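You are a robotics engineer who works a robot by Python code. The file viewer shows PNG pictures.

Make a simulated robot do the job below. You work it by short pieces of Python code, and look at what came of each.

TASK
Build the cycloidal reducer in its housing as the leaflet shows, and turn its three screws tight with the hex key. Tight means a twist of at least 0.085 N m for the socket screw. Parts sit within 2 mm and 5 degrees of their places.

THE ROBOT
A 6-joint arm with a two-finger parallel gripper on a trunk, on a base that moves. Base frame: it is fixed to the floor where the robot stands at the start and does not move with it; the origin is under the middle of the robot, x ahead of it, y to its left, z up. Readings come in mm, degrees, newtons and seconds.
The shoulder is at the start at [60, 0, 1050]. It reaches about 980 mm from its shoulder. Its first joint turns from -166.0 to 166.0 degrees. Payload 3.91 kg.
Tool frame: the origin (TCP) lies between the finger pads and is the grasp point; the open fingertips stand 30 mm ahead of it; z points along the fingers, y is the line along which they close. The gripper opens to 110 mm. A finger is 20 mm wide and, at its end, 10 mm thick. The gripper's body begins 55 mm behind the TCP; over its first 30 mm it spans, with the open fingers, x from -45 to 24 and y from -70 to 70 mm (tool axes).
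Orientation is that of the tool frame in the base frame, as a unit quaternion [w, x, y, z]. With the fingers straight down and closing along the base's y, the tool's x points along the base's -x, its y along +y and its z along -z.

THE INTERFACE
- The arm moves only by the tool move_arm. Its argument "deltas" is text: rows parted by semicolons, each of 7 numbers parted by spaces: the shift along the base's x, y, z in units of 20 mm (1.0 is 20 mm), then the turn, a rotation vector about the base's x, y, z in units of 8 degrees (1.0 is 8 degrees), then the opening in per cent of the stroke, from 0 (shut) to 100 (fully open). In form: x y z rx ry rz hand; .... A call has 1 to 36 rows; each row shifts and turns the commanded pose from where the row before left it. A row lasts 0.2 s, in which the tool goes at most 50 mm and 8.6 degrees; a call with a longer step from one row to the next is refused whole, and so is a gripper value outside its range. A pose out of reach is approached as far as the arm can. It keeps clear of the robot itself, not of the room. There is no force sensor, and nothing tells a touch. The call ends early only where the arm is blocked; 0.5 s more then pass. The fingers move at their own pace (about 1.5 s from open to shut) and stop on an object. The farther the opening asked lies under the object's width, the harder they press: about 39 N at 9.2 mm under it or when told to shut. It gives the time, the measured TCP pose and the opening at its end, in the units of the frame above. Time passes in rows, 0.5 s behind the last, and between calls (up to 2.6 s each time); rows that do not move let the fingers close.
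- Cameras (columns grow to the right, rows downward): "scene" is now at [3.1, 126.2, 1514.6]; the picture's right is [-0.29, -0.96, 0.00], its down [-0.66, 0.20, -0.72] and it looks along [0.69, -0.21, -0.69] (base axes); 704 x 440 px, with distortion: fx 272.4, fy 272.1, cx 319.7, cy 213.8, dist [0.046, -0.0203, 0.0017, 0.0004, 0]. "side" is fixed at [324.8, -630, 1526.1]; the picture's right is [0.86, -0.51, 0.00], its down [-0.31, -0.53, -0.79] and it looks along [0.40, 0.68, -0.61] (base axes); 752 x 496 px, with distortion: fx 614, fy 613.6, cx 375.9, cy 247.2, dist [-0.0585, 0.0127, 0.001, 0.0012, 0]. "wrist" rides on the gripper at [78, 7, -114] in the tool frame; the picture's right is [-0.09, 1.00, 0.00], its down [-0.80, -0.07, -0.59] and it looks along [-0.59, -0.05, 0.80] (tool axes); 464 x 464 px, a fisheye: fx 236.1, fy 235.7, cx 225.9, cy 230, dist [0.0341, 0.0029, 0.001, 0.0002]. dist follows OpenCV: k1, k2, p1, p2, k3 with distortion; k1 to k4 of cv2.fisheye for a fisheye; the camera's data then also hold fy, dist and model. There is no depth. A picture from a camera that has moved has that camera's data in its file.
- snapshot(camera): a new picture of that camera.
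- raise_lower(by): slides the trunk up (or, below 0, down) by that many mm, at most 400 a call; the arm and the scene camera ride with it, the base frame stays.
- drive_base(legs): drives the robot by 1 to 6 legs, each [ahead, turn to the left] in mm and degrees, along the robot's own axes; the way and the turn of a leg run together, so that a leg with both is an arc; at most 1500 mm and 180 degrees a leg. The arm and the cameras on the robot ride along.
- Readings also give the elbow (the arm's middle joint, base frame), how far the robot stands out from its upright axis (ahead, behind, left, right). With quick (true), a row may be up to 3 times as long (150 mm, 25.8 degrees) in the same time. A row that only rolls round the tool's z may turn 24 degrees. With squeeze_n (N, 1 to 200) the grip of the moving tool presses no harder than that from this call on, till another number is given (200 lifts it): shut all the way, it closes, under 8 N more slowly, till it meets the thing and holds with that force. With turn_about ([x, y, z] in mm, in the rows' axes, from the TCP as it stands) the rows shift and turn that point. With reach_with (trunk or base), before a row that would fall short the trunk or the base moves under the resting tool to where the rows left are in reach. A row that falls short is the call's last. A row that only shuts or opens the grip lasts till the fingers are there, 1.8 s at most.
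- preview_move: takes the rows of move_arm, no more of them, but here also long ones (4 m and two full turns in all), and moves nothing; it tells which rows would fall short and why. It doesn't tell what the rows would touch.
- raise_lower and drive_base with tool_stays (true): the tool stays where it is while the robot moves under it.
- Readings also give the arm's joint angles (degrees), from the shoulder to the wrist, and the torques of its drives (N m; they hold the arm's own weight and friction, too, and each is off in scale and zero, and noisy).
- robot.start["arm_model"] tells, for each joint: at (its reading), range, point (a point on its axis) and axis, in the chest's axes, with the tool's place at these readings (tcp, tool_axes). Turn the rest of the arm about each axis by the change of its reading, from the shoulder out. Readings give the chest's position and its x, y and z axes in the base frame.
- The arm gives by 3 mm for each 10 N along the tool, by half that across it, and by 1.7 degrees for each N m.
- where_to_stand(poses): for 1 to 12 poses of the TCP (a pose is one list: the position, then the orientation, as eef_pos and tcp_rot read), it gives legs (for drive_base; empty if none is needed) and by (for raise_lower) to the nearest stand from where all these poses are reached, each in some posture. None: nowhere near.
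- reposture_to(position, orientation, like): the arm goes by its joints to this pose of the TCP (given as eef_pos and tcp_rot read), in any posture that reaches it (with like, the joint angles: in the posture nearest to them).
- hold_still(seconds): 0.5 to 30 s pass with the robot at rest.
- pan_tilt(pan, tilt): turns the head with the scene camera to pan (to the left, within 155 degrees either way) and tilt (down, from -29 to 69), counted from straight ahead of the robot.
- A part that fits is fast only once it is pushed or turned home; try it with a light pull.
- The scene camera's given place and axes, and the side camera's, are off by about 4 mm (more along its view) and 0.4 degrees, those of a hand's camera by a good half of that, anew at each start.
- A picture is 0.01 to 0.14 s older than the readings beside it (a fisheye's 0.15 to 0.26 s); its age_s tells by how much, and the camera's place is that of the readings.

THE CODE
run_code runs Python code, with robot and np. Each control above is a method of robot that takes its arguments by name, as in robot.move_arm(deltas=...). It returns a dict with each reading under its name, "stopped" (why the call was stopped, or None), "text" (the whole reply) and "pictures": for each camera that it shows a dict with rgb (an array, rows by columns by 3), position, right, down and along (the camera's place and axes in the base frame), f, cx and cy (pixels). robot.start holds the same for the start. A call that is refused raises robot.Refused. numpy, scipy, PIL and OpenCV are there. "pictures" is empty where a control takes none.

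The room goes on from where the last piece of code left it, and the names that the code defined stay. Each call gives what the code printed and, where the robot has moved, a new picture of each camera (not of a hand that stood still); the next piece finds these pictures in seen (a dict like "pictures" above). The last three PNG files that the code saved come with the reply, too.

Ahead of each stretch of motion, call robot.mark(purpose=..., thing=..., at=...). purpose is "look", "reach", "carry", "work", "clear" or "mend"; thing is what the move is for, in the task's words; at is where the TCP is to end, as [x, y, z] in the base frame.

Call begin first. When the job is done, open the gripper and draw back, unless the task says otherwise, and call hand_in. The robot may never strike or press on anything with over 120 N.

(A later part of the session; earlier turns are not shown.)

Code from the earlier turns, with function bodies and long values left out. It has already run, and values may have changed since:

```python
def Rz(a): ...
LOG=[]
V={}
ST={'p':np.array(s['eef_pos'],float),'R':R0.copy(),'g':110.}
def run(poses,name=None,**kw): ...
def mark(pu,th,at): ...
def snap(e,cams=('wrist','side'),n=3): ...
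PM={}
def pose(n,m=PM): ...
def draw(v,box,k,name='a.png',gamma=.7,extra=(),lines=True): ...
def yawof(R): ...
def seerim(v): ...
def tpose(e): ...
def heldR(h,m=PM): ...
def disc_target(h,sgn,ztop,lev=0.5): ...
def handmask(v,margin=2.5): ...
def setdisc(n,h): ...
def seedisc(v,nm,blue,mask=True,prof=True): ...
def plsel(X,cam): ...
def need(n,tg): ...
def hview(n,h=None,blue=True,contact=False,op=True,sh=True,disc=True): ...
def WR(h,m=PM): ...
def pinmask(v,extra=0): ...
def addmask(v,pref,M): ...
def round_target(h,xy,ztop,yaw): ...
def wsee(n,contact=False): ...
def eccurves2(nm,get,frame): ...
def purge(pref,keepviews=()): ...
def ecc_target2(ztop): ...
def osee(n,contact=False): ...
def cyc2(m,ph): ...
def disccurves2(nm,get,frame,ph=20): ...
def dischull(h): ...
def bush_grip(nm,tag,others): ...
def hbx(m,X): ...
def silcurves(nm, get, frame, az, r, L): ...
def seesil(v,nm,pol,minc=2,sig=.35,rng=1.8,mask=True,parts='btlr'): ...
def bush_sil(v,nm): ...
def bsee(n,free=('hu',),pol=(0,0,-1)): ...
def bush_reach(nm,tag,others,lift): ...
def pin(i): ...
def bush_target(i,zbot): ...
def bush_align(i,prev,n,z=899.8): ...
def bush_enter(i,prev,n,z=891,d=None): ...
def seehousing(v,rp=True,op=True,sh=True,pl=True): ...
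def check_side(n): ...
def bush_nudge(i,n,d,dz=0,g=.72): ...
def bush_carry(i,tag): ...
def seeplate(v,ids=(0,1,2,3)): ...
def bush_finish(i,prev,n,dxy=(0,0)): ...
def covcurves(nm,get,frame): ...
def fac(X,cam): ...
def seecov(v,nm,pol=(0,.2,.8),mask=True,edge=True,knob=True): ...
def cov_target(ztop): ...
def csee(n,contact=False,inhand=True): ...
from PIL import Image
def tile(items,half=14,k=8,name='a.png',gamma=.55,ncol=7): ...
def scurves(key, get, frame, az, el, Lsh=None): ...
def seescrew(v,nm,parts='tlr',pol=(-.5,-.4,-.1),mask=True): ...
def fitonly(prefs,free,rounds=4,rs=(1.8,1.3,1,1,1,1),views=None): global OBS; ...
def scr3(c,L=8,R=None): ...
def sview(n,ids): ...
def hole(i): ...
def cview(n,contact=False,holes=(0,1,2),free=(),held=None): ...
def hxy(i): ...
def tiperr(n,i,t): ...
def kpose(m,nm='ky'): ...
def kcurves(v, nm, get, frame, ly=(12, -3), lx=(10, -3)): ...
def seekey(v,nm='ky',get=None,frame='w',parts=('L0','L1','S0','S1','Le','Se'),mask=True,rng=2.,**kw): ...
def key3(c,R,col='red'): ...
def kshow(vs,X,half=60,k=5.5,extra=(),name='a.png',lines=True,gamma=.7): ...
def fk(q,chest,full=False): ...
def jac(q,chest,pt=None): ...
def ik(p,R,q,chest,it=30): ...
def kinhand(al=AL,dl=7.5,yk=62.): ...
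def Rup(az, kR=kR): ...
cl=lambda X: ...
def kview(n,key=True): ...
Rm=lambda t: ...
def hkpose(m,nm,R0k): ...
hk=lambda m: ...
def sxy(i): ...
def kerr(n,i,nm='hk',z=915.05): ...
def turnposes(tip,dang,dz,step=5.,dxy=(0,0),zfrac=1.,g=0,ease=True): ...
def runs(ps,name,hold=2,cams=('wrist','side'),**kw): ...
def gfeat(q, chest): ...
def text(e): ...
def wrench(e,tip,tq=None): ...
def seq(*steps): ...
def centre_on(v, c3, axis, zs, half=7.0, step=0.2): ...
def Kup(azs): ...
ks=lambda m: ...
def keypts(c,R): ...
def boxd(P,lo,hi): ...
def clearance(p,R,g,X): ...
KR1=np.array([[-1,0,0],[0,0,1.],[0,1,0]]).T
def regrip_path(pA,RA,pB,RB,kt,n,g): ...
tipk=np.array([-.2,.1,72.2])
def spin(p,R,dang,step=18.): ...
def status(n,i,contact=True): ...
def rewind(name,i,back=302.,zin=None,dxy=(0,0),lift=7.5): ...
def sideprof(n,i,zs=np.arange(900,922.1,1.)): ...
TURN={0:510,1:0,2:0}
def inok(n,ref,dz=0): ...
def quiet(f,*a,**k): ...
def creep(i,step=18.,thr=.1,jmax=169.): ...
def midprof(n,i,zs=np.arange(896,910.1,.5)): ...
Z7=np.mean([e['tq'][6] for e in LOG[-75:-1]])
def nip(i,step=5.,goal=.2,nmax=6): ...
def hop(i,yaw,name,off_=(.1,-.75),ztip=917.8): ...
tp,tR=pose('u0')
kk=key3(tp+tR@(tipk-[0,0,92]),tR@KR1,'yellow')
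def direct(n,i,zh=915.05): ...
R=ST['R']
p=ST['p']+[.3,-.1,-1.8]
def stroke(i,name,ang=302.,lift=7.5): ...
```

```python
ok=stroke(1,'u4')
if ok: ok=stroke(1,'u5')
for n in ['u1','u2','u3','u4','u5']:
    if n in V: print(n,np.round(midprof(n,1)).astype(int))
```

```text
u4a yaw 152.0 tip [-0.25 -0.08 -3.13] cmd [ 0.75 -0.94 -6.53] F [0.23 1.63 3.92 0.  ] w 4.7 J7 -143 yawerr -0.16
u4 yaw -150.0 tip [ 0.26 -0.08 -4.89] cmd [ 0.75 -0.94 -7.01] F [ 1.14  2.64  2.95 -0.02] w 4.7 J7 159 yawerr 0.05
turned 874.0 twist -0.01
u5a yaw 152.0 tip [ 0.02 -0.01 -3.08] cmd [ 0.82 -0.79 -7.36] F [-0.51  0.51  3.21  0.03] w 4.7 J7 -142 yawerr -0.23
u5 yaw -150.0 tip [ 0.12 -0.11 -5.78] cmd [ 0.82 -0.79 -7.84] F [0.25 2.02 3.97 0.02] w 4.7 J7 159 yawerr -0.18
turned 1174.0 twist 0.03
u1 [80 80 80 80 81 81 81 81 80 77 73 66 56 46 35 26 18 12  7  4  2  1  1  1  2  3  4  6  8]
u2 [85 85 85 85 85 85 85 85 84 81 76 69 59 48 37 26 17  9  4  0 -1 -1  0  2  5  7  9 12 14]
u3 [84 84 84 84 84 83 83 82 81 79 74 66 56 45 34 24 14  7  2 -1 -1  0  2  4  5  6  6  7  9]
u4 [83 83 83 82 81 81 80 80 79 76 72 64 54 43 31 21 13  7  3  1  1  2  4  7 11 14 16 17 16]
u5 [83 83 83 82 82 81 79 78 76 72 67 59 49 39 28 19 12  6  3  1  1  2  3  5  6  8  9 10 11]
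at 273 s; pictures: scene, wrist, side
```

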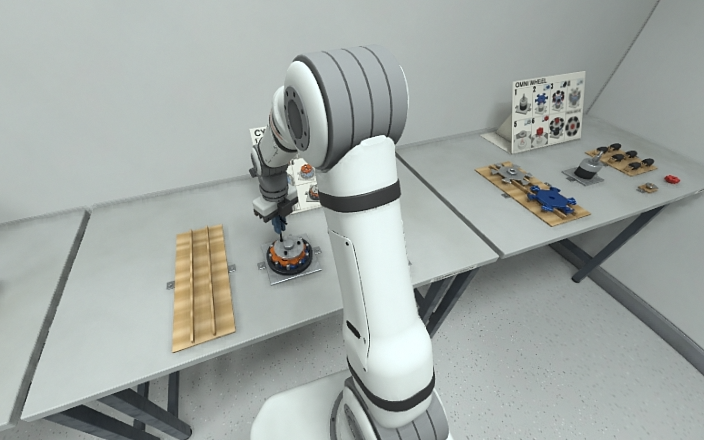

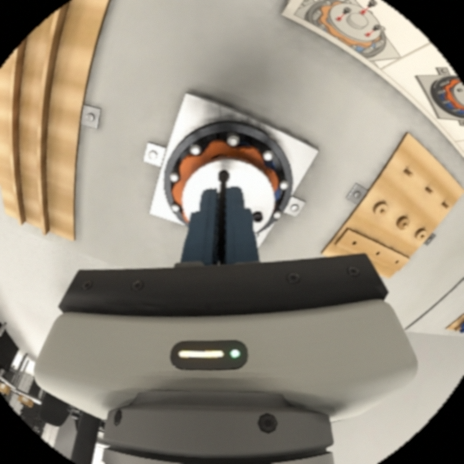

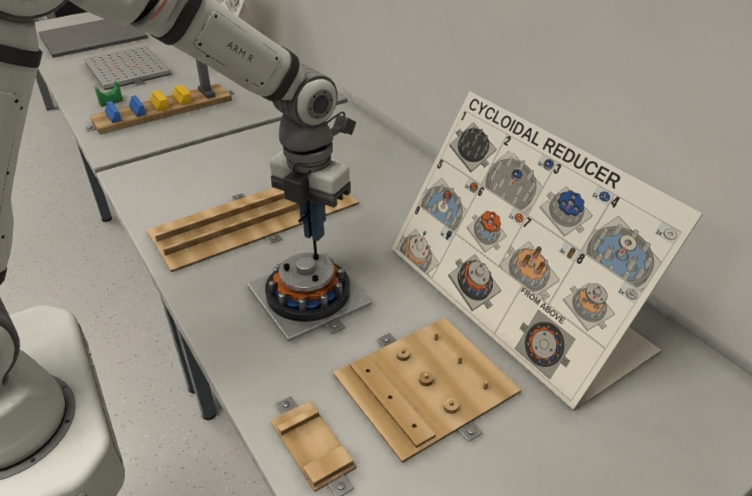

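```python
def finish(i,name,fast):
    F=wrench(LOG[-1],tipk); dxy=np.clip(F[:2]*.06,-.15,.15)
    quiet(rewind,name+'a',i,zin=ST['p'][2]-.35,dxy=dxy); status(name+'a',i); e=V[name+'a']
    if wrench(e,tipk)[2]>7.5 or e['p'][2]-e['cp'][2]>3.4: print('NOT IN'); return
    p=ST['p']-[0,0,.4]
    e=quiet(run,[(p,ST['R'],0)]+spin(p,ST['R'],-fast,21)); TURN[i]+=fast-2; print('turned',TURN[i],'twist %.2f'%(e['tq'][6]-Z7),e['q'][6])
    hit=abs(e['tq'][6]-Z7)>.09 or creep(i,step=20.,thr=.075,jmax=170.)
    return hit
hit=finish(1,'u6',190); print(hit, LOG[-1]['q'][6])
```

```text
u6a yaw 152.0 tip [-0.05 -0.05 -5.79] cmd [ 0.83 -0.67 -8.19] F [ 0.37  0.28  3.48 -0.03] w 4.7 J7 -142 yawerr -0.21
turned 1362.0 twist 0.05 47.4
turned 1382.0 J7 67.4 twist -0.00 w 4.7 yawerr -0.15 F [0.41 1.63 2.79] t 281.0
turned 1402.0 J7 86.8 twist -0.00 w 4.7 yawerr 0.34 F [-1.54  0.62  3.7 ] t 281.5
turned 1422.0 J7 107.2 twist -0.03 w 4.7 yawerr -0.03 F [-0.25  2.16  1.08] t 282.3
turned 1442.0 J7 127.4 twist 0.03 w 4.7 yawerr -0.15 F [-0.35  0.4   3.05] t 282.8
turned 1462.0 J7 147.3 twist 0.09 w 4.7 yawerr 0.09 F [-0.22  0.75  3.46] t 283.4
True 147.3
at 283 s; pictures: scene, wrist, side
```

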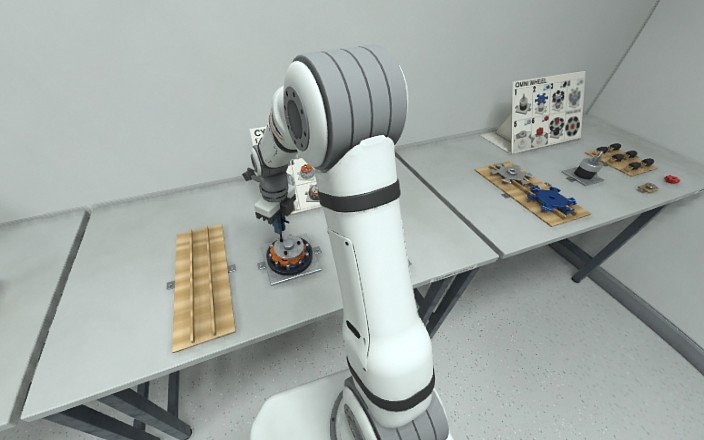

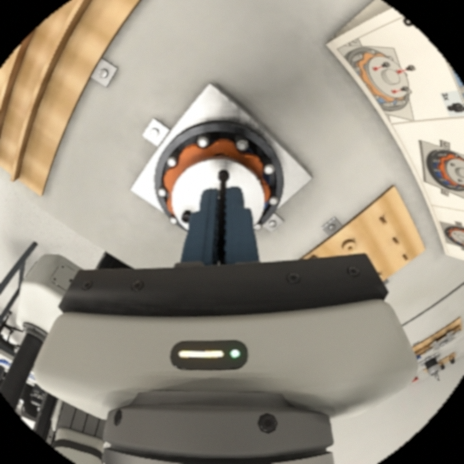

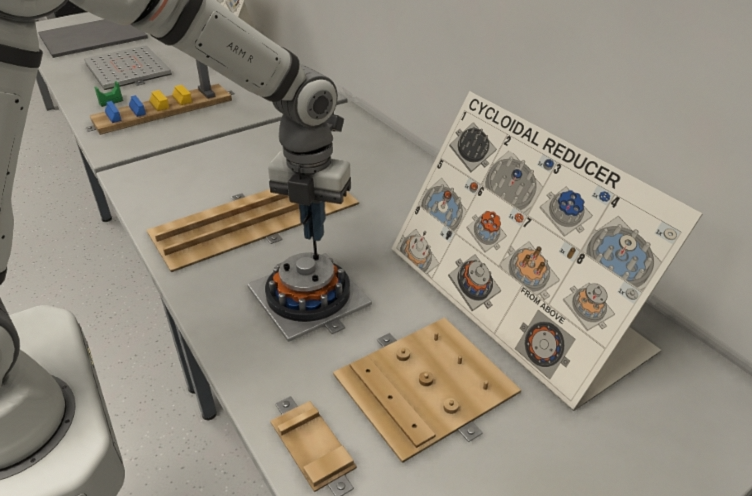

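```python
nip(1,step=10.,nmax=1)
if LOG[-1]['tq'][6]-Z7<.2 and LOG[-1]['w']<4.95: nip(1,step=6.,nmax=2)
e=LOG[-1]; V['u7']=e; e['name']='u7'; e['pics']={}; snap(e); status('u7',1); print(np.round(midprof('u7',1)).astype(int))
```

```text
turned 1472.0 J7 157.5 twist 0.13 w 4.7 yawerr 0.16 F [-0.17  0.39  0.77] t 284.1
turned 1478.0 J7 163.2 twist 0.20 w 4.8 yawerr 0.46 F [ 0.34 -0.04  0.98] t 284.6
u7 yaw -154.0 tip [-0.18 -0.27 -6.7 ] cmd [ 0.83 -0.67 -8.59] F [ 0.34 -0.04  0.98  0.23] w 4.8 J7 163 yawerr 1.25
[86 86 87 87 87 86 84 79 73 65 56 46 36 26 17 10  6  3  1  1  2  4  6  7  8  9  9  9  9]
at 285 s; pictures: scene, wrist, side
```

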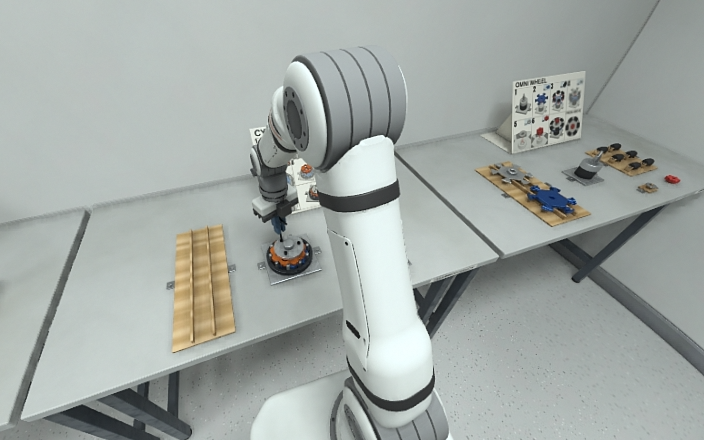

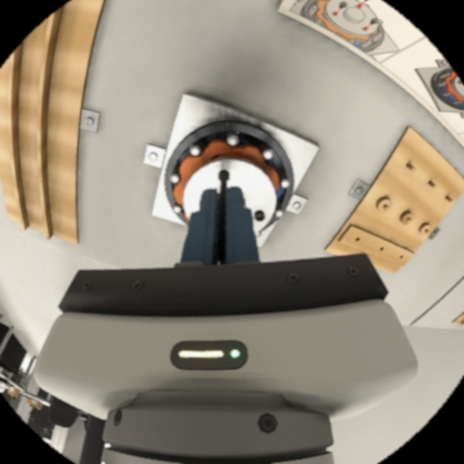

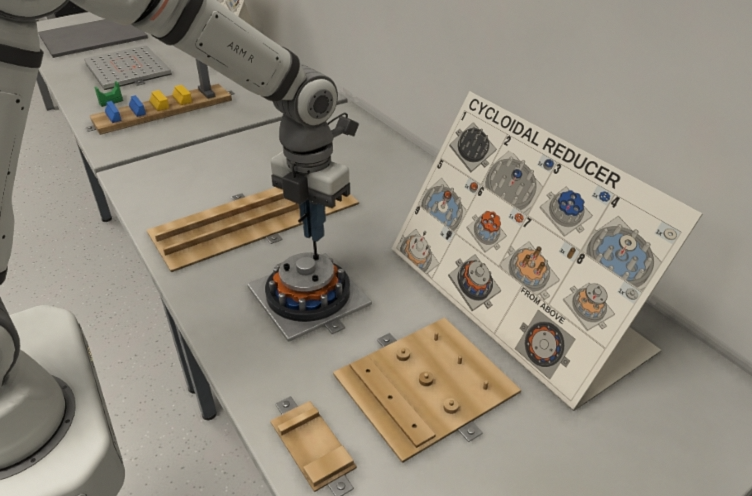

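```python
nip(1,step=4.,nmax=1)
run([(ST['p'].copy(),Rz(4)@ST['R'],0)]); print('unloaded twist',LOG[-1]['tq'][6]-Z7)
d=hop(2,125,'w0',off_=(.55,-.7)); direct('w0',2)
tp,tR=pose('w0'); kk=key3(tp+tR@(tipk-[0,0,92]),tR@KR1,'yellow')
draw(('w0','wrist'),(180,140,270,215),11,extra=kk+scr3(PM['st2'],3.3),lines=False)
draw(('w0','side'),(265,215,345,295),11,name='b.png',extra=kk,lines=False)
```

```text
turned 1482.0 J7 167.0 twist 0.22 w 4.8 yawerr 0.49 F [-0.18  0.05  0.75] t 285.2
None t 285.7 pos [630.3  80.3 979.3] err [-0.22  2.17  0.64] rot [ 0.14 -0.09 -0.12] w 4.7 stop None
    q [ -9.5  21.5   0.  111.2   0.1  47.2 163.6] tq [  1.39 -15.81  -0.22  -5.53  -0.22   0.02   0.11] chest [  96.6   -0.1 1051.1]
unloaded twist 0.06256756756756757
w0 t 290.1 pos [578.1  76.5 989.3] err [-0.24  0.74 -0.7 ] rot [ 0.05  0.1  -0.28] w 4.7 stop None
    q [ -10.4   14.7    0.   119.9   -0.1   45.5 -114.4] tq [  0.04 -14.91  -0.3   -7.06  -0.03   0.09   0.08] chest [  96.7   -0.2 1051. ]
w0 yaw 125.0 tip [-0.53 -0.31  2.26] cmd [ 0.55 -0.7   2.75] F [ 0.43  0.17 -1.78  0.02] w 4.7 J7 -114 yawerr -0.13
  wrist [0.88 0.47] head [0.22 8.57] key [-0.62  4.2 ]
  side [ 0.94 -0.34] head [0.22 9.35] key [-0.7   4.11]
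at 290 s; pictures: scene, wrist, side, a.png, b.png
```

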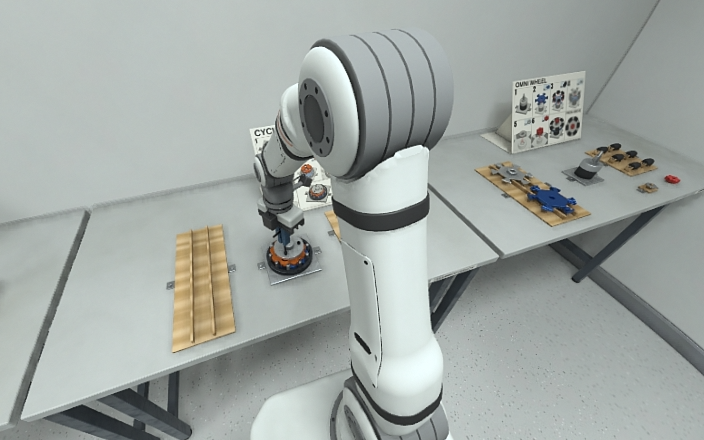

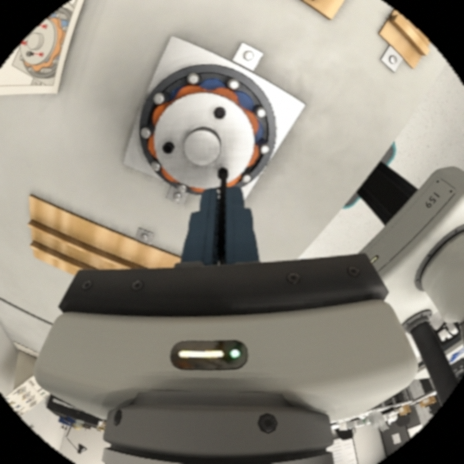

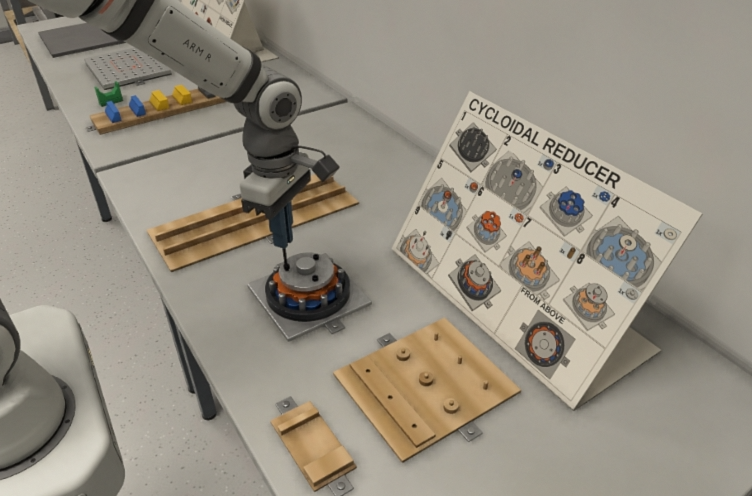

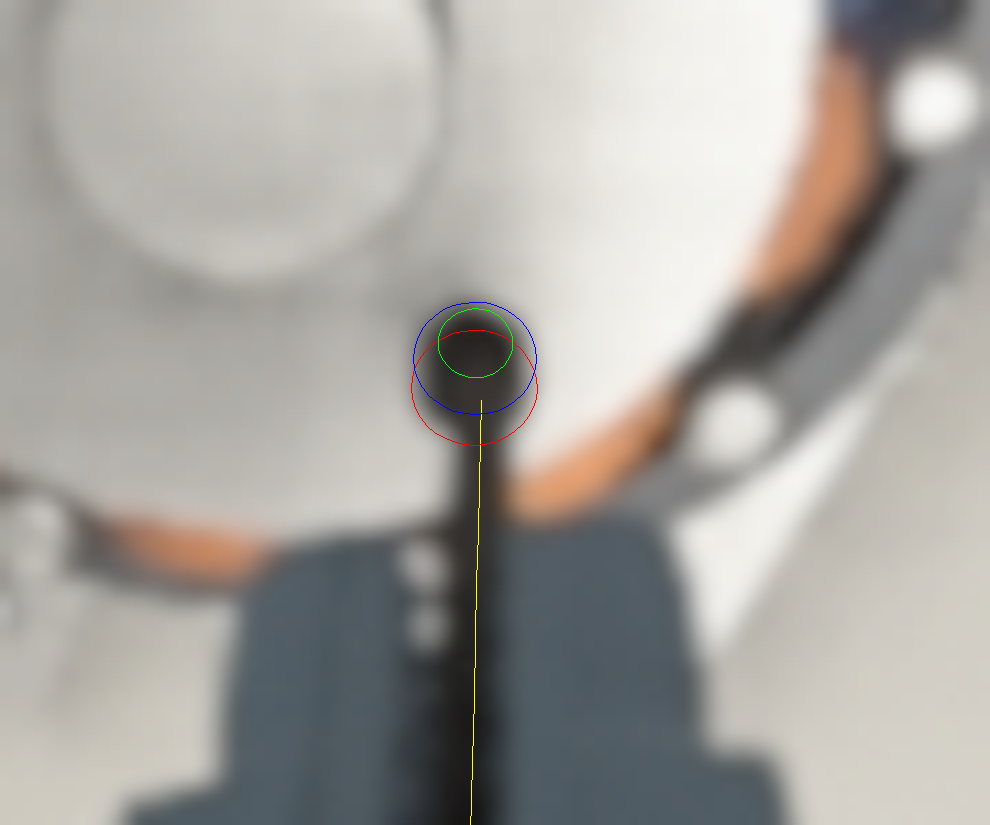

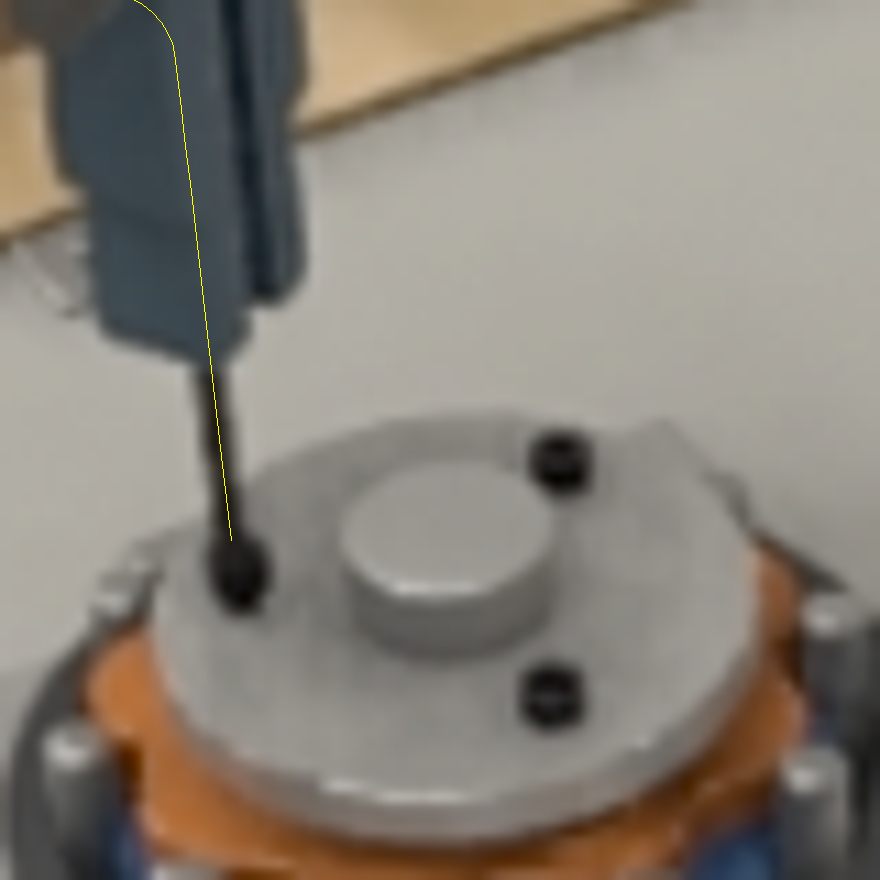

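```python
mark('work','screw',np.r_[sxy(2),915.05+tipk[2]-8])
p=ST['p']+[.45,.05,0]; R=ST['R']
e=runs([(p-[0,0,z],R,0) for z in(.6,2,3.5,5,6.3)],'w1',hold=1); status('w1',2); direct('w1',2)
```

```text
w1 t 291.4 pos [577.6  77.9 987.4] err [-1.19  2.09  3.7 ] rot [-0.36  0.06 -0.18] w 4.7 stop None
    q [ -10.5   15.1    0.   119.8   -0.4   45.1 -114. ] tq [ -1.06 -12.04  -0.12  -5.8    0.28  -0.27   0.06] chest [  96.3   -0.4 1051.2]
w1 yaw 125.0 tip [ 0.06  0.07 -0.3 ] cmd [ 1.   -0.65 -3.55] F [-0.52 -1.89  5.22 -0.01] w 4.7 J7 -114 yawerr -0.14
  wrist [0.88 0.48] head [0.05 8.75] key [0.1 4.2]
  side [ 0.94 -0.34] head [0.23 9.36] key [-0.34  4.36]
at 291 s; pictures: scene, wrist, side
```

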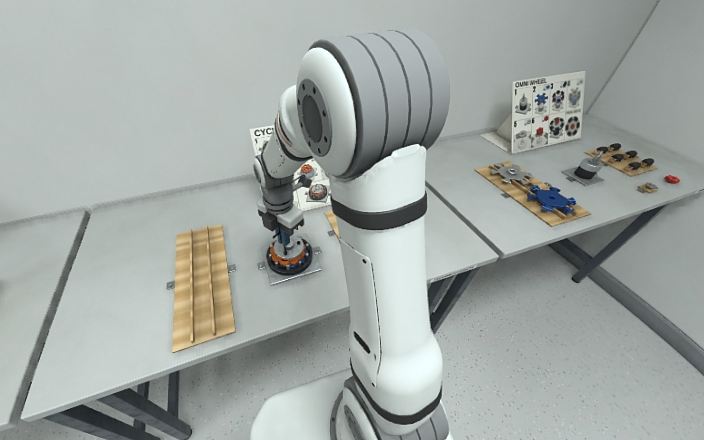

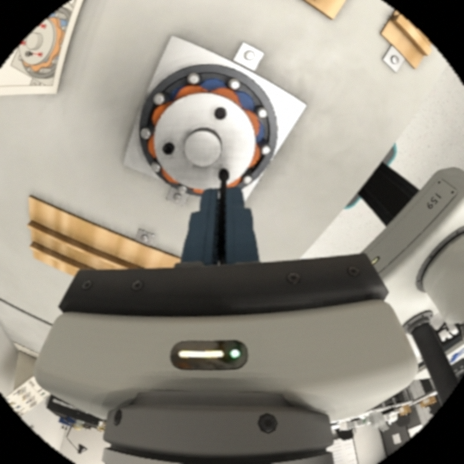

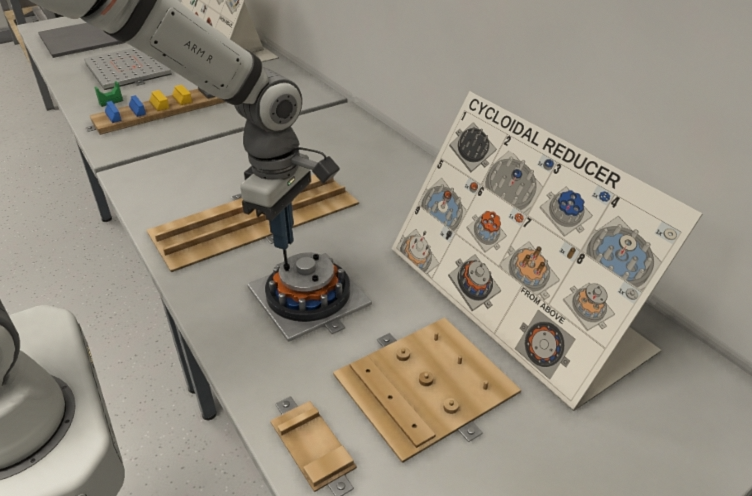

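```python
def peck(i,name,dang=15.):
    F=wrench(LOG[-1],tipk); p=ST['p']+np.r_[np.clip(F[:2]*.1,-.2,.2),0]; R=ST['R']; R2=Rz(dang)@R; up=p+[0,0,4.2]
    e=quiet(runs,[(up,R,0),(up,R,0),(up,R2,0),(up,R2,0)]+[(up-[0,0,z],R2,0) for z in(1.5,3,4.2)],name,hold=1); d=status(name,i)
    return d[2]<-1.6 and wrench(e,tipk)[2]<4.5
for k in range(3):
    if peck(2,'w2%d'%k): print('in'); break
```

```text
w20 yaw 140.0 tip [ 0.01 -0.04 -0.05] cmd [ 0.95 -0.84 -3.55] F [-0.03  0.    4.32 -0.01] w 4.7 J7 -129 yawerr -0.26
w21 yaw 155.0 tip [ 0.08 -0.09  0.03] cmd [ 0.95 -0.84 -3.55] F [ 0.08  1.32  4.52 -0.02] w 4.7 J7 -145 yawerr 0.12
w22 yaw 170.0 tip [-0.01 -0.16 -0.31] cmd [ 0.95 -0.71 -3.55] F [-0.77  1.29  9.16 -0.02] w 4.7 J7 -160 yawerr -0.08
at 297 s; pictures: scene, wrist, side
```

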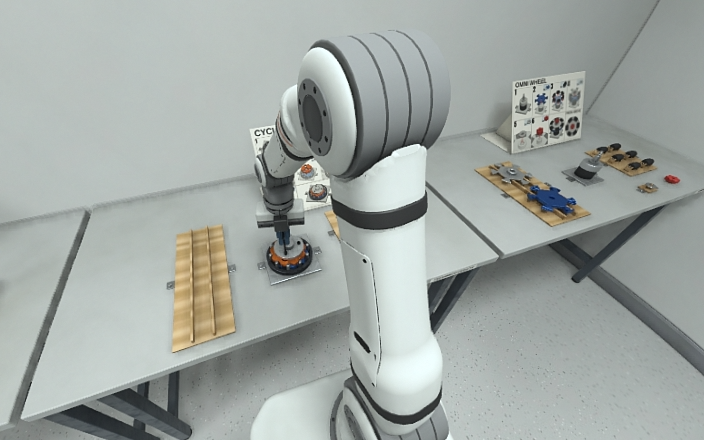

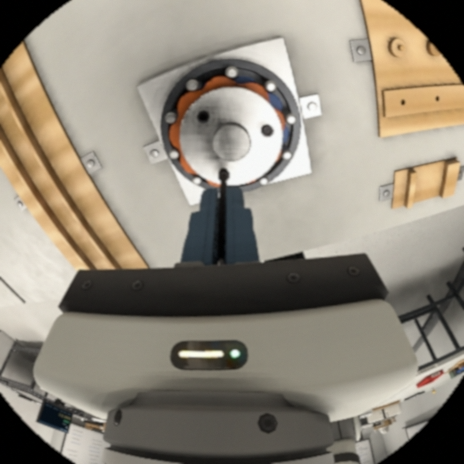

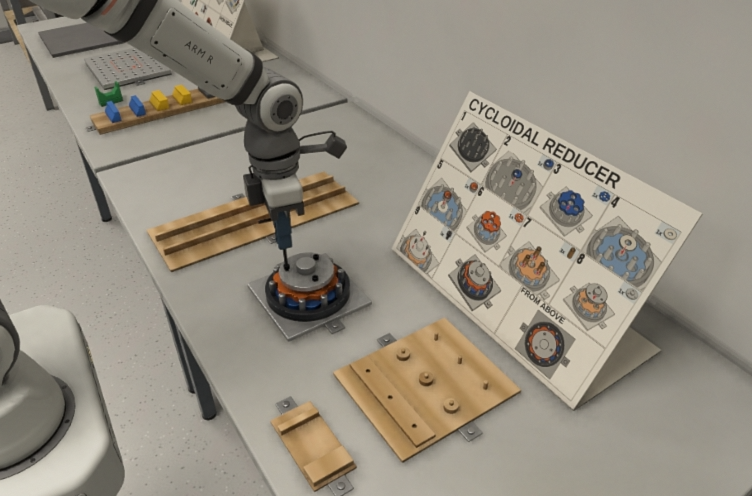

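```python
for n,i,zh in [('t0',0,914.8),('t2',0,914.4),('u2',1,914.3),('u3a',1,914.3),('w1',2,915.05),('w20',2,915.05),('w21',2,915.05),('w22',2,915.05)]:
    print(n,round(yawof(V[n]['cR'])),V[n]['p'][2]); direct(n,i,zh)
for n in ['w0','w1','w20','w21','w22']: print(n,np.round(sideprof(n,2)).astype(int))
ims=[draw((n,'wrist'),(208,158,240,190),10,name=None,lines=False,gamma=.5) for n in ['u1','w1','w20','w21','w22','t2','u3a','t0']]
out=Image.new('RGB',(320*4,640)); [out.paste(im,(320*(i%4),320*(i//4))) for i,im in enumerate(ims)]; out.save('a.png')
```

```text
t0 9 983.5
  wrist [ 0.05 -1.  ] head [-0.08  8.69] key [0.  4.5]
  side [ 0.92 -0.39] head [-0.31  9.1 ] key [0.02 4.16]
t2 161 982.1
  wrist [0.43 0.9 ] head [0.04 8.83] key [0.04 4.35]
  side [ 0.92 -0.39] head [-0.28  8.96] key [-0.34  4.47]
u2 -150 984.0
  wrist [-0.38  0.92] head [-0.48  8.91] key [-0.23  4.19]
  side [ 0.92 -0.4 ] head [0.22 9.22] key [0.09 4.44]
u3a 152 984.0
  wrist [0.57 0.82] head [-0.06  8.78] key [-0.11  4.31]
  side [ 0.92 -0.4 ] head [0.19 9.17] key [0.18 4.33]
w1 125 987.4
  wrist [0.88 0.48] head [0.05 8.75] key [0.1 4.2]
  side [ 0.94 -0.34] head [0.23 9.36] key [-0.34  4.36]
w20 140 987.6
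  wrist [0.73 0.69] head [-0.02  8.81] key [-0.01  4.25]
  side [ 0.94 -0.34] head [0.2  9.45] key [-0.24  4.36]
w21 155 987.6
  wrist [0.53 0.85] head [-0.09  8.81] key [-0.07  4.26]
  side [ 0.94 -0.34] head [0.22 9.39] key [-0.22  4.7 ]
w22 170 987.1
  wrist [0.3  0.95] head [-0.23  8.91] key [-0.21  4.36]
  side [ 0.94 -0.34] head [0.21 9.42] key [-0.27  4.67]
w0 [ 95  92  88  84  81  76  65  51  38  32  29  29  30  32  34  39  49  64  77  86  91  95 100]
w1 [96 92 89 85 81 77 66 51 38 31 28 28 29 31 33 39 50 65 79 87 89 92 98]
w20 [94 91 87 83 80 75 65 50 37 30 28 28 29 30 32 37 48 64 78 85 88 92 98]
w21 [ 93  89  85  82  79  74  64  50  38  31  29  29  30  31  34  38  49  66  81  89  92  95 100]
w22 [ 97  93  88  84  80  76  66  51  38  32  30  30  30  32  34  39  50  66  80  89  92  94 100]
at 297 s; pictures: a.png
```

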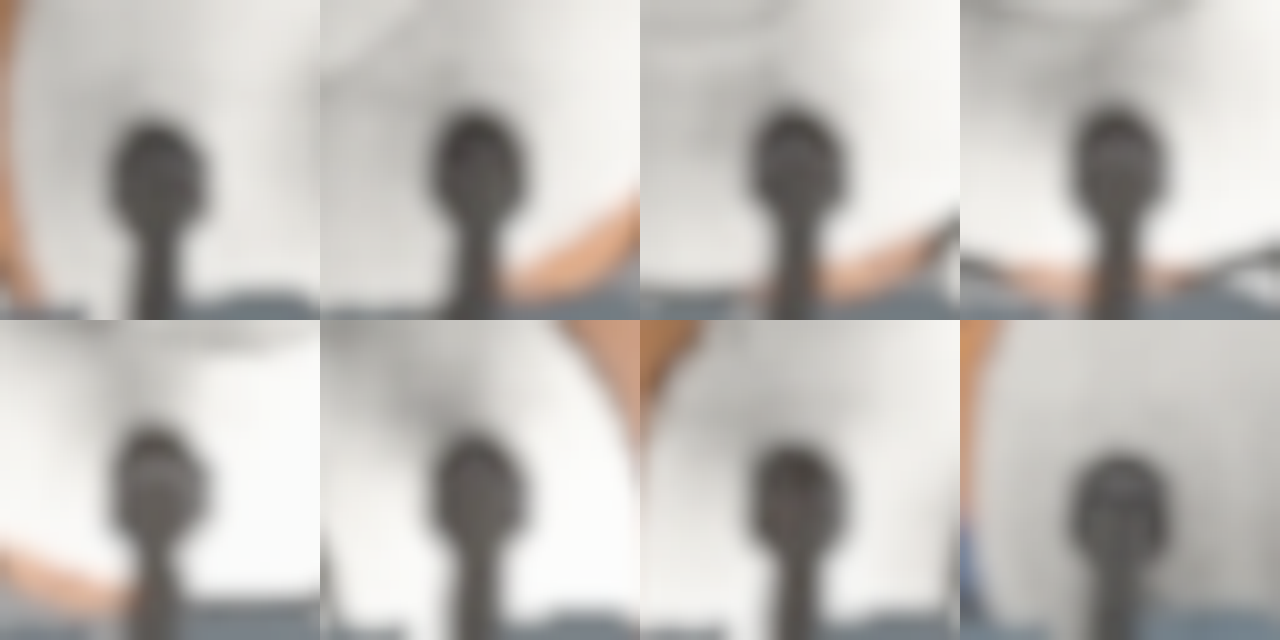

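```python
p=ST['p']+[-.05,.1,1.5]
e=runs([(p,ST['R'],0)]+spin(p,ST['R'],-62,6),'w3',hold=1); d=status('w3',2)
```

```text
w3 t 299.5 pos [577.5  77.4 985.8] err [-1.19  1.55  0.6 ] rot [ 0.05 -0.32 -0.18] w 4.7 stop None
    q [-10.4  14.8   0.  120.3  -0.2  44.6 -97.3] tq [ -0.71 -13.23  -0.3   -5.19   0.11   0.2    0.05] chest [  96.5   -0.3 1051.1]
w3 yaw 108.0 tip [-0.14  0.13 -0.45] cmd [ 0.9  -0.61 -2.05] F [ 1.04 -0.77  2.83 -0.02] w 4.7 J7 -97 yawerr 0.52
at 300 s; pictures: scene, wrist, side
```

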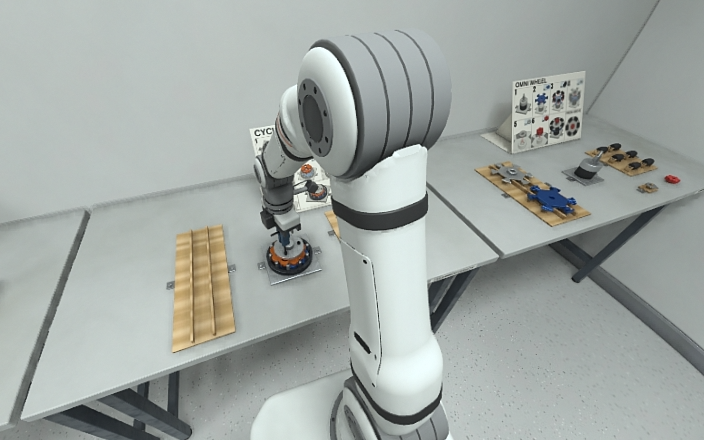

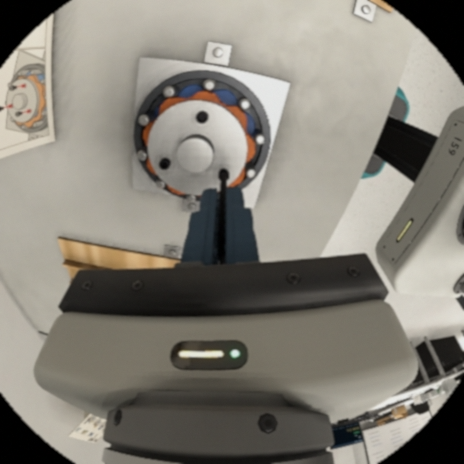

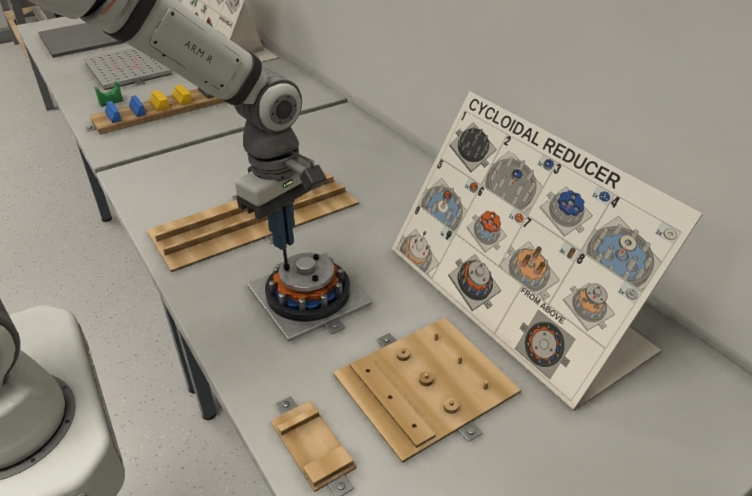

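```python
p=ST['p']+[.05,-.05,-1.3]
e=runs([(p,ST['R'],0)]+spin(p,ST['R'],-262,19),'w4'); d=status('w4',2); TURN[2]=324
for n in ['w22','w3','w4']: print(n,np.round(sideprof(n,2)).astype(int))
```

```text
w4 t 303.2 pos [577.8  77.1 985.5] err [-0.94  1.3   1.6 ] rot [-0.03  0.11 -0.12] w 4.7 stop None
    q [-10.3  15.1   0.  120.    0.1  45.  164.2] tq [  0.15 -13.33  -0.28  -6.21   0.02  -0.17   0.07] chest [  96.5   -0.2 1051.1]
w4 yaw -154.0 tip [-0.36 -0.31 -1.07] cmd [ 0.95 -0.66 -3.35] F [-0.36 -0.01  2.52  0.02] w 4.7 J7 164 yawerr 0.50
w22 [ 97  93  88  84  80  76  66  51  38  32  30  30  30  32  34  39  50  66  80  89  92  94 100]
w3 [ 90  86  83  81  78  74  64  50  37  31  28  28  30  31  34  39  51  67  81  88  91  94 100]
w4 [99 96 91 84 74 63 49 38 32 30 30 30 31 33 39 50 63 77 86 89 89 91 97]
at 303 s; pictures: scene, wrist, side
```

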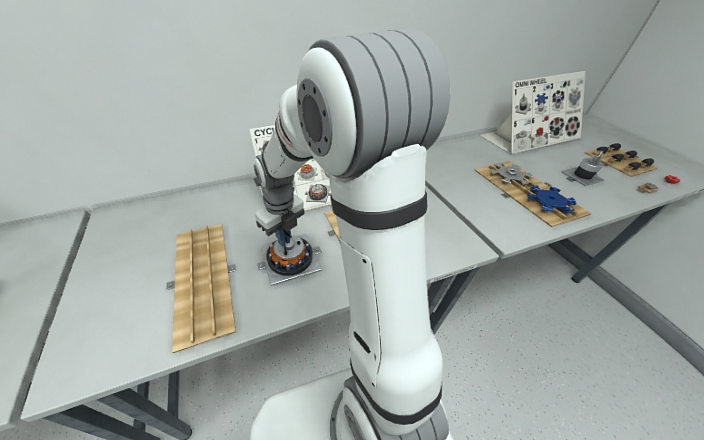

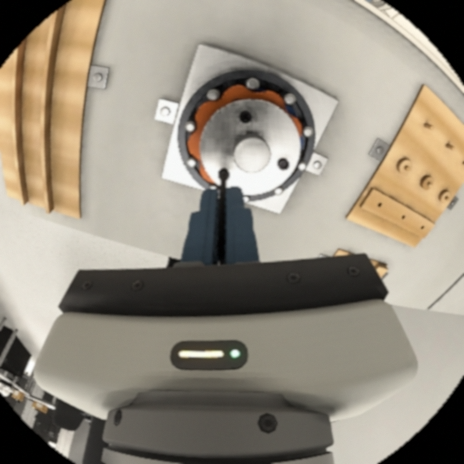

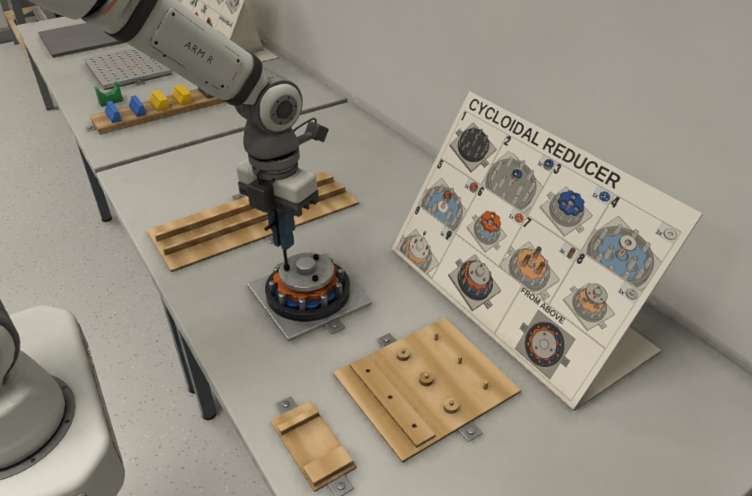

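```python
d=rewind('w5',2,back=309,zin=ST['p'][2]-1.0,lift=5.5)
```

```text
w5 t 307.7 pos [577.6  77.4 985.3] err [-1.14  1.6   2.4 ] rot [-0.11  0.02 -0.29] w 4.7 stop None
    q [ -10.5   15.1    0.   120.    -0.2   44.9 -144.1] tq [ -0.13 -11.58  -0.22  -5.42   0.06  -0.16   0.09] chest [  96.4   -0.2 1051.2]
w5 yaw 155.0 tip [-0.22  0.08 -1.22] cmd [ 0.95 -0.66 -4.35] F [-0.35 -0.37  5.98  0.03] w 4.7 J7 -144 yawerr -0.25
at 308 s; pictures: scene, wrist, side
```

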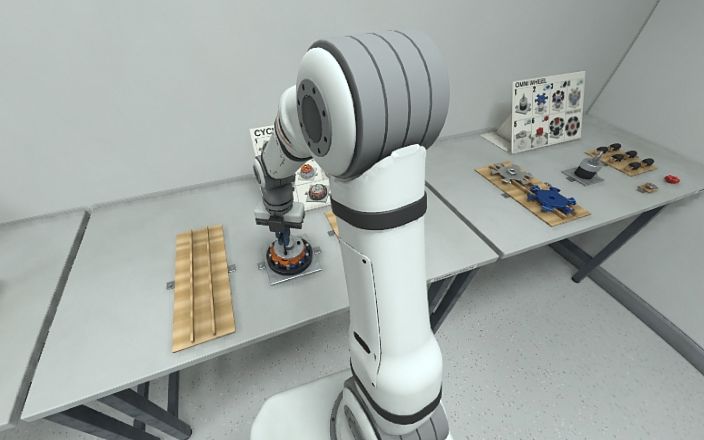

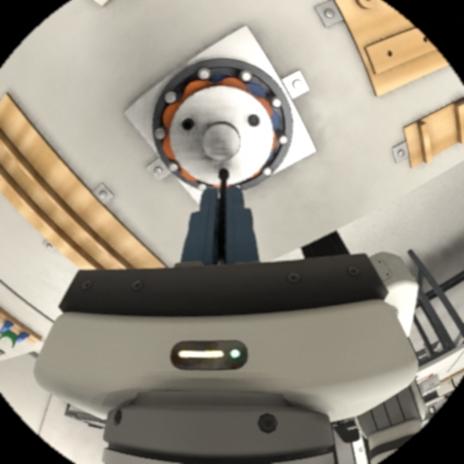

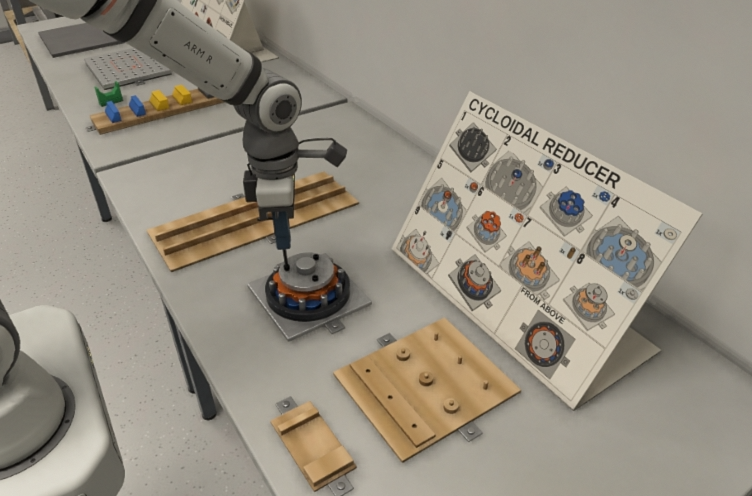

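```python
p=ST['p']-[0,0,.2]
e=quiet(runs,[(p,ST['R'],0)]+spin(p,ST['R'],-309,21),'w6'); d=status('w6',2); TURN[2]+=309
d=quiet(rewind,'w7',2,back=313.5,zin=ST['p'][2]-.7,lift=5.5); d=status('w7',2)
for n in ['w4','w6','w7']: print(n,np.round(sideprof(n,2)).astype(int))
```

```text
w6 yaw -154.0 tip [-0.38 -0.46 -4.07] cmd [ 0.95 -0.66 -4.55] F [-0.52  0.45 -2.72 -0.05] w 4.7 J7 164 yawerr 0.46
w7 yaw 159.5 tip [-0.26  0.02 -2.08] cmd [ 0.95 -0.66 -5.25] F [-0.37  0.35  4.23 -0.02] w 4.7 J7 -149 yawerr 0.00
w4 [99 96 91 84 74 63 49 38 32 30 30 30 31 33 39 50 63 77 86 89 89 91 97]
w6 [97 95 91 82 68 53 40 32 30 30 29 28 29 34 45 60 75 84 88 88 88 90 96]
w7 [ 91  88  84  76  64  49  38  31  29  30  29  28  28  33  46  63  78  88  92  93  94  96 101]
at 316 s; pictures: scene, wrist, side
```

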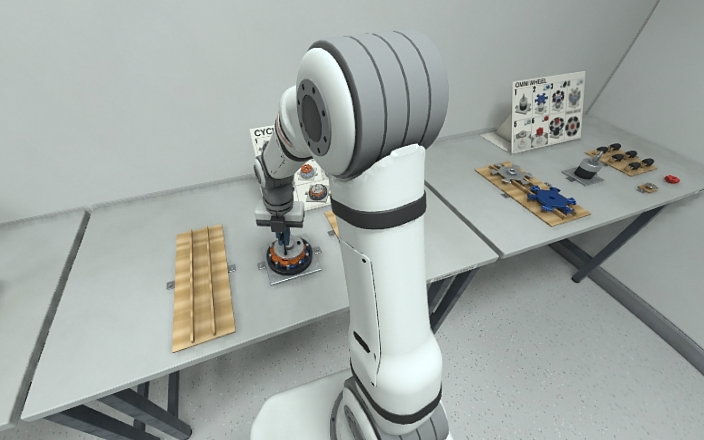

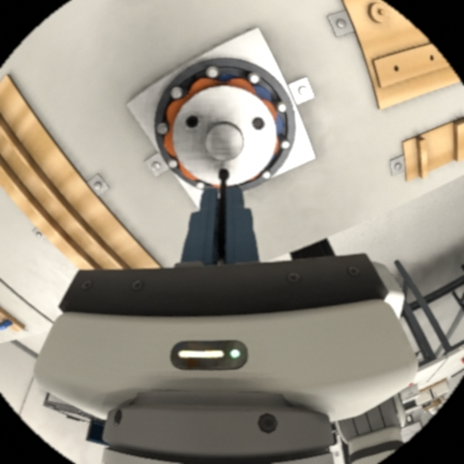

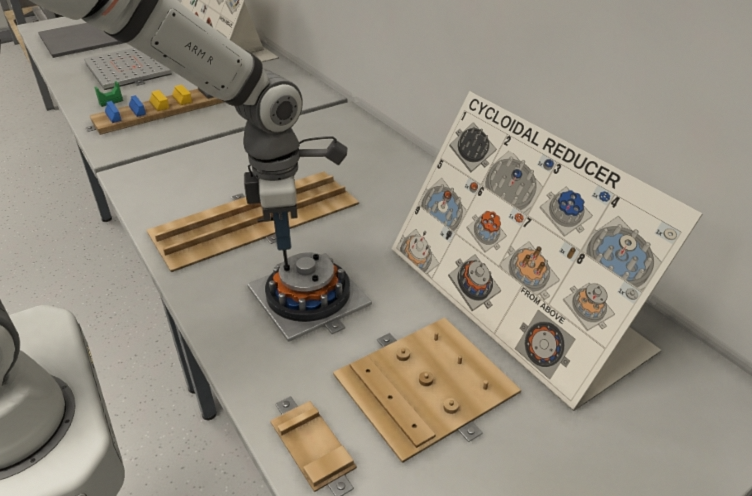

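```python
p=ST['p'].copy(); R=ST['R']; R2=Rz(-11.5)@R; up=p+[0,0,4.]
e=quiet(runs,[(up,R,0),(up,R,0),(up,R2,0),(up,R2,0)]+[(up-[0,0,z],R2,0) for z in(1.5,3,4.5,5.6)],'w8',hold=1); d=status('w8',2)
```

```text
w8 yaw 148.0 tip [-0.18  0.04 -4.51] cmd [ 0.95 -0.66 -6.85] F [-0.1  -0.04  2.87 -0.02] w 4.7 J7 -138 yawerr 0.17
at 318 s; pictures: scene, wrist, side
```

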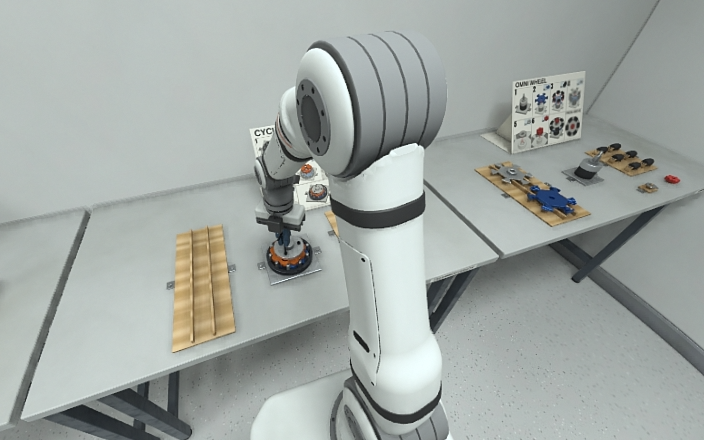

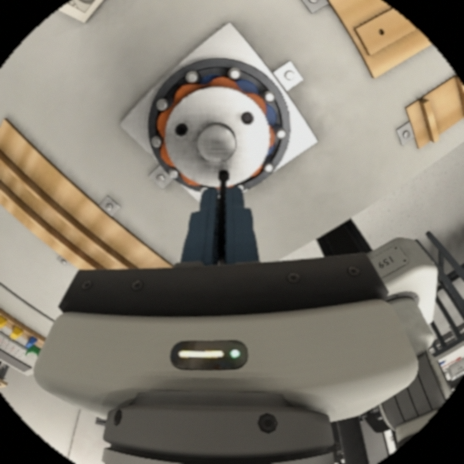

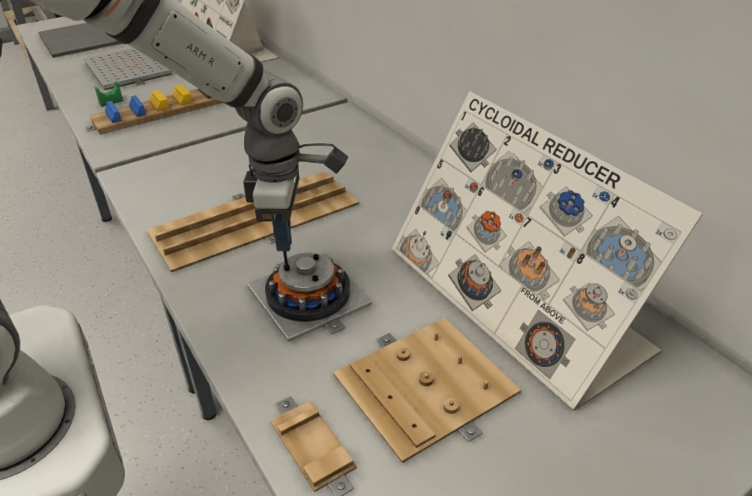

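```python
p=ST['p']-[0,0,.5]
e=quiet(runs,[(p,ST['R'],0)]+spin(p,ST['R'],-302,21),'w9'); status('w9',2); TURN[2]+=300
ok=stroke(2,'w10')
for n in ['w1','w6','w9','w10']:
    if n in V: print(n,np.round(midprof(n,2)).astype(int))
```

```text
w9 yaw -154.0 tip [-0.39 -0.35 -5.18] cmd [ 0.95 -0.66 -7.35] F [-0.38  0.42  3.56  0.07] w 4.7 J7 165 yawerr 0.09
w10a yaw 148.0 tip [-0.24 -0.06 -5.34] cmd [ 0.93 -0.63 -7.7 ] F [ 0.12  1.42  3.33 -0.01] w 4.7 J7 -138 yawerr -0.26
w10 yaw -154.0 tip [-0.48 -0.25 -6.21] cmd [ 0.93 -0.63 -8.18] F [ 1.15 -0.5   3.02  0.  ] w 4.7 J7 165 yawerr 0.45
turned 1233.0 twist 0.02
w1 [102 103 103 104 104 105 104 103 101  96  91  83  73  61  48  35  24  14   8   4   1   1   1   2   4   5   5   6   7]
w6 [106 107 107 107 107 106 104 102  99  95  89  81  72  60  48  35  24  15   9   6   4   3   3   5   8  12  16  20  23]
w9 [105 105 105 105 104 103 101  99  96  92  86  80  71  59  47  34  23  15   9   5   4   5   7  10  13  15  16  16  15]
w10 [105 105 104 104 103 102 101  98  94  88  80  70  60  48  36  25  16  10   6   5   5   8  11  14  17  18  18  17  16]
at 330 s; pictures: scene, wrist, side
```

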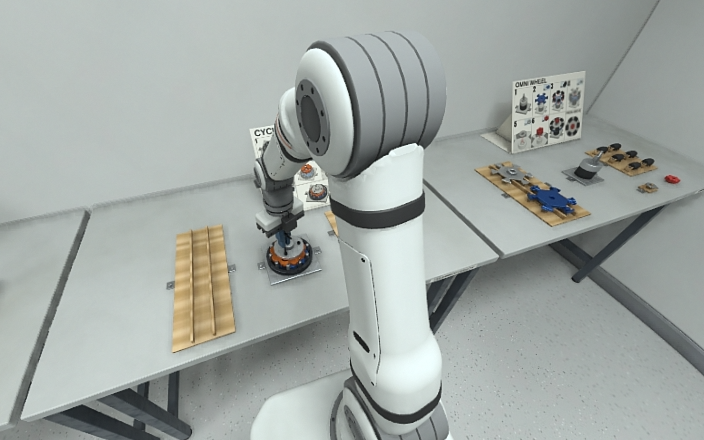

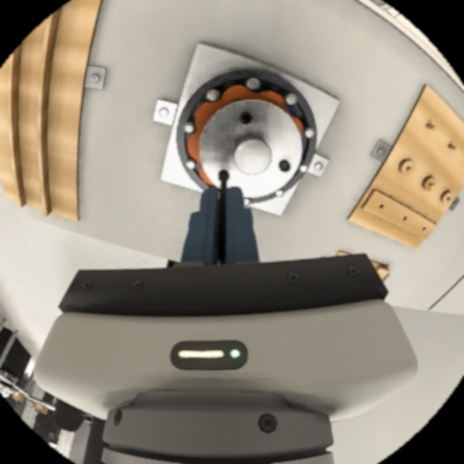

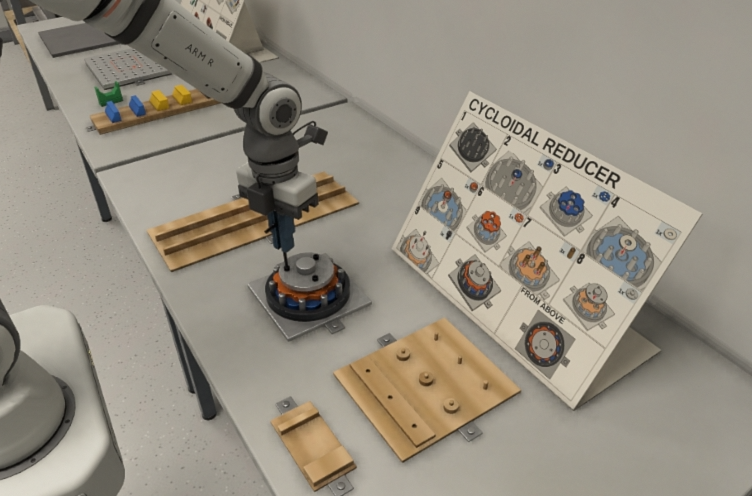

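```python
ok=stroke(2,'w11',ang=122.)
if ok:
    quiet(rewind,'w12',2,back=122.,zin=ST['p'][2]-.1); status('w12',2); e=V['w12']
    assert wrench(e,tipk)[2]<7.5
    e=quiet(run,spin(ST['p'],ST['R'],-42,21)); TURN[2]+=40; print('turned',TURN[2],'twist %.2f'%(e['tq'][6]-Z7))
    print(abs(e['tq'][6]-Z7)>.09 or creep(2,step=20.,thr=.075,jmax=70.))
```

```text
w11a yaw 148.0 tip [-0.24  0.01 -6.24] cmd [ 1.   -0.66 -8.53] F [ 0.23  0.04  3.83 -0.01] w 4.7 J7 -138 yawerr 0.03
w11 yaw 26.0 tip [ 0.69  0.3  -6.62] cmd [ 1.   -0.66 -9.01] F [-0.17 -0.06  5.25 -0.04] w 4.7 J7 -16 yawerr 0.49
turned 1353.0 twist -0.05
w12 yaw 148.0 tip [-0.31 -0.06 -6.52] cmd [ 1.   -0.66 -9.11] F [ 0.27 -0.06  4.34 -0.01] w 4.7 J7 -138 yawerr -0.08
turned 1393.0 twist -0.02
turned 1413.0 J7 -76.2 twist 0.02 w 4.7 yawerr 0.27 F [ 0.05 -0.09  5.09] t 341.2
turned 1433.0 J7 -55.9 twist 0.00 w 4.7 yawerr 0.01 F [-0.08  0.17  3.33] t 341.9
turned 1453.0 J7 -35.7 twist 0.02 w 4.7 yawerr 0.05 F [-0.51 -0.2   3.06] t 342.5
turned 1473.0 J7 -16.0 twist 0.20 w 4.8 yawerr 0.60 F [-0.53 -0.05  2.65] t 343.1
True
at 343 s; pictures: scene, wrist, side
```

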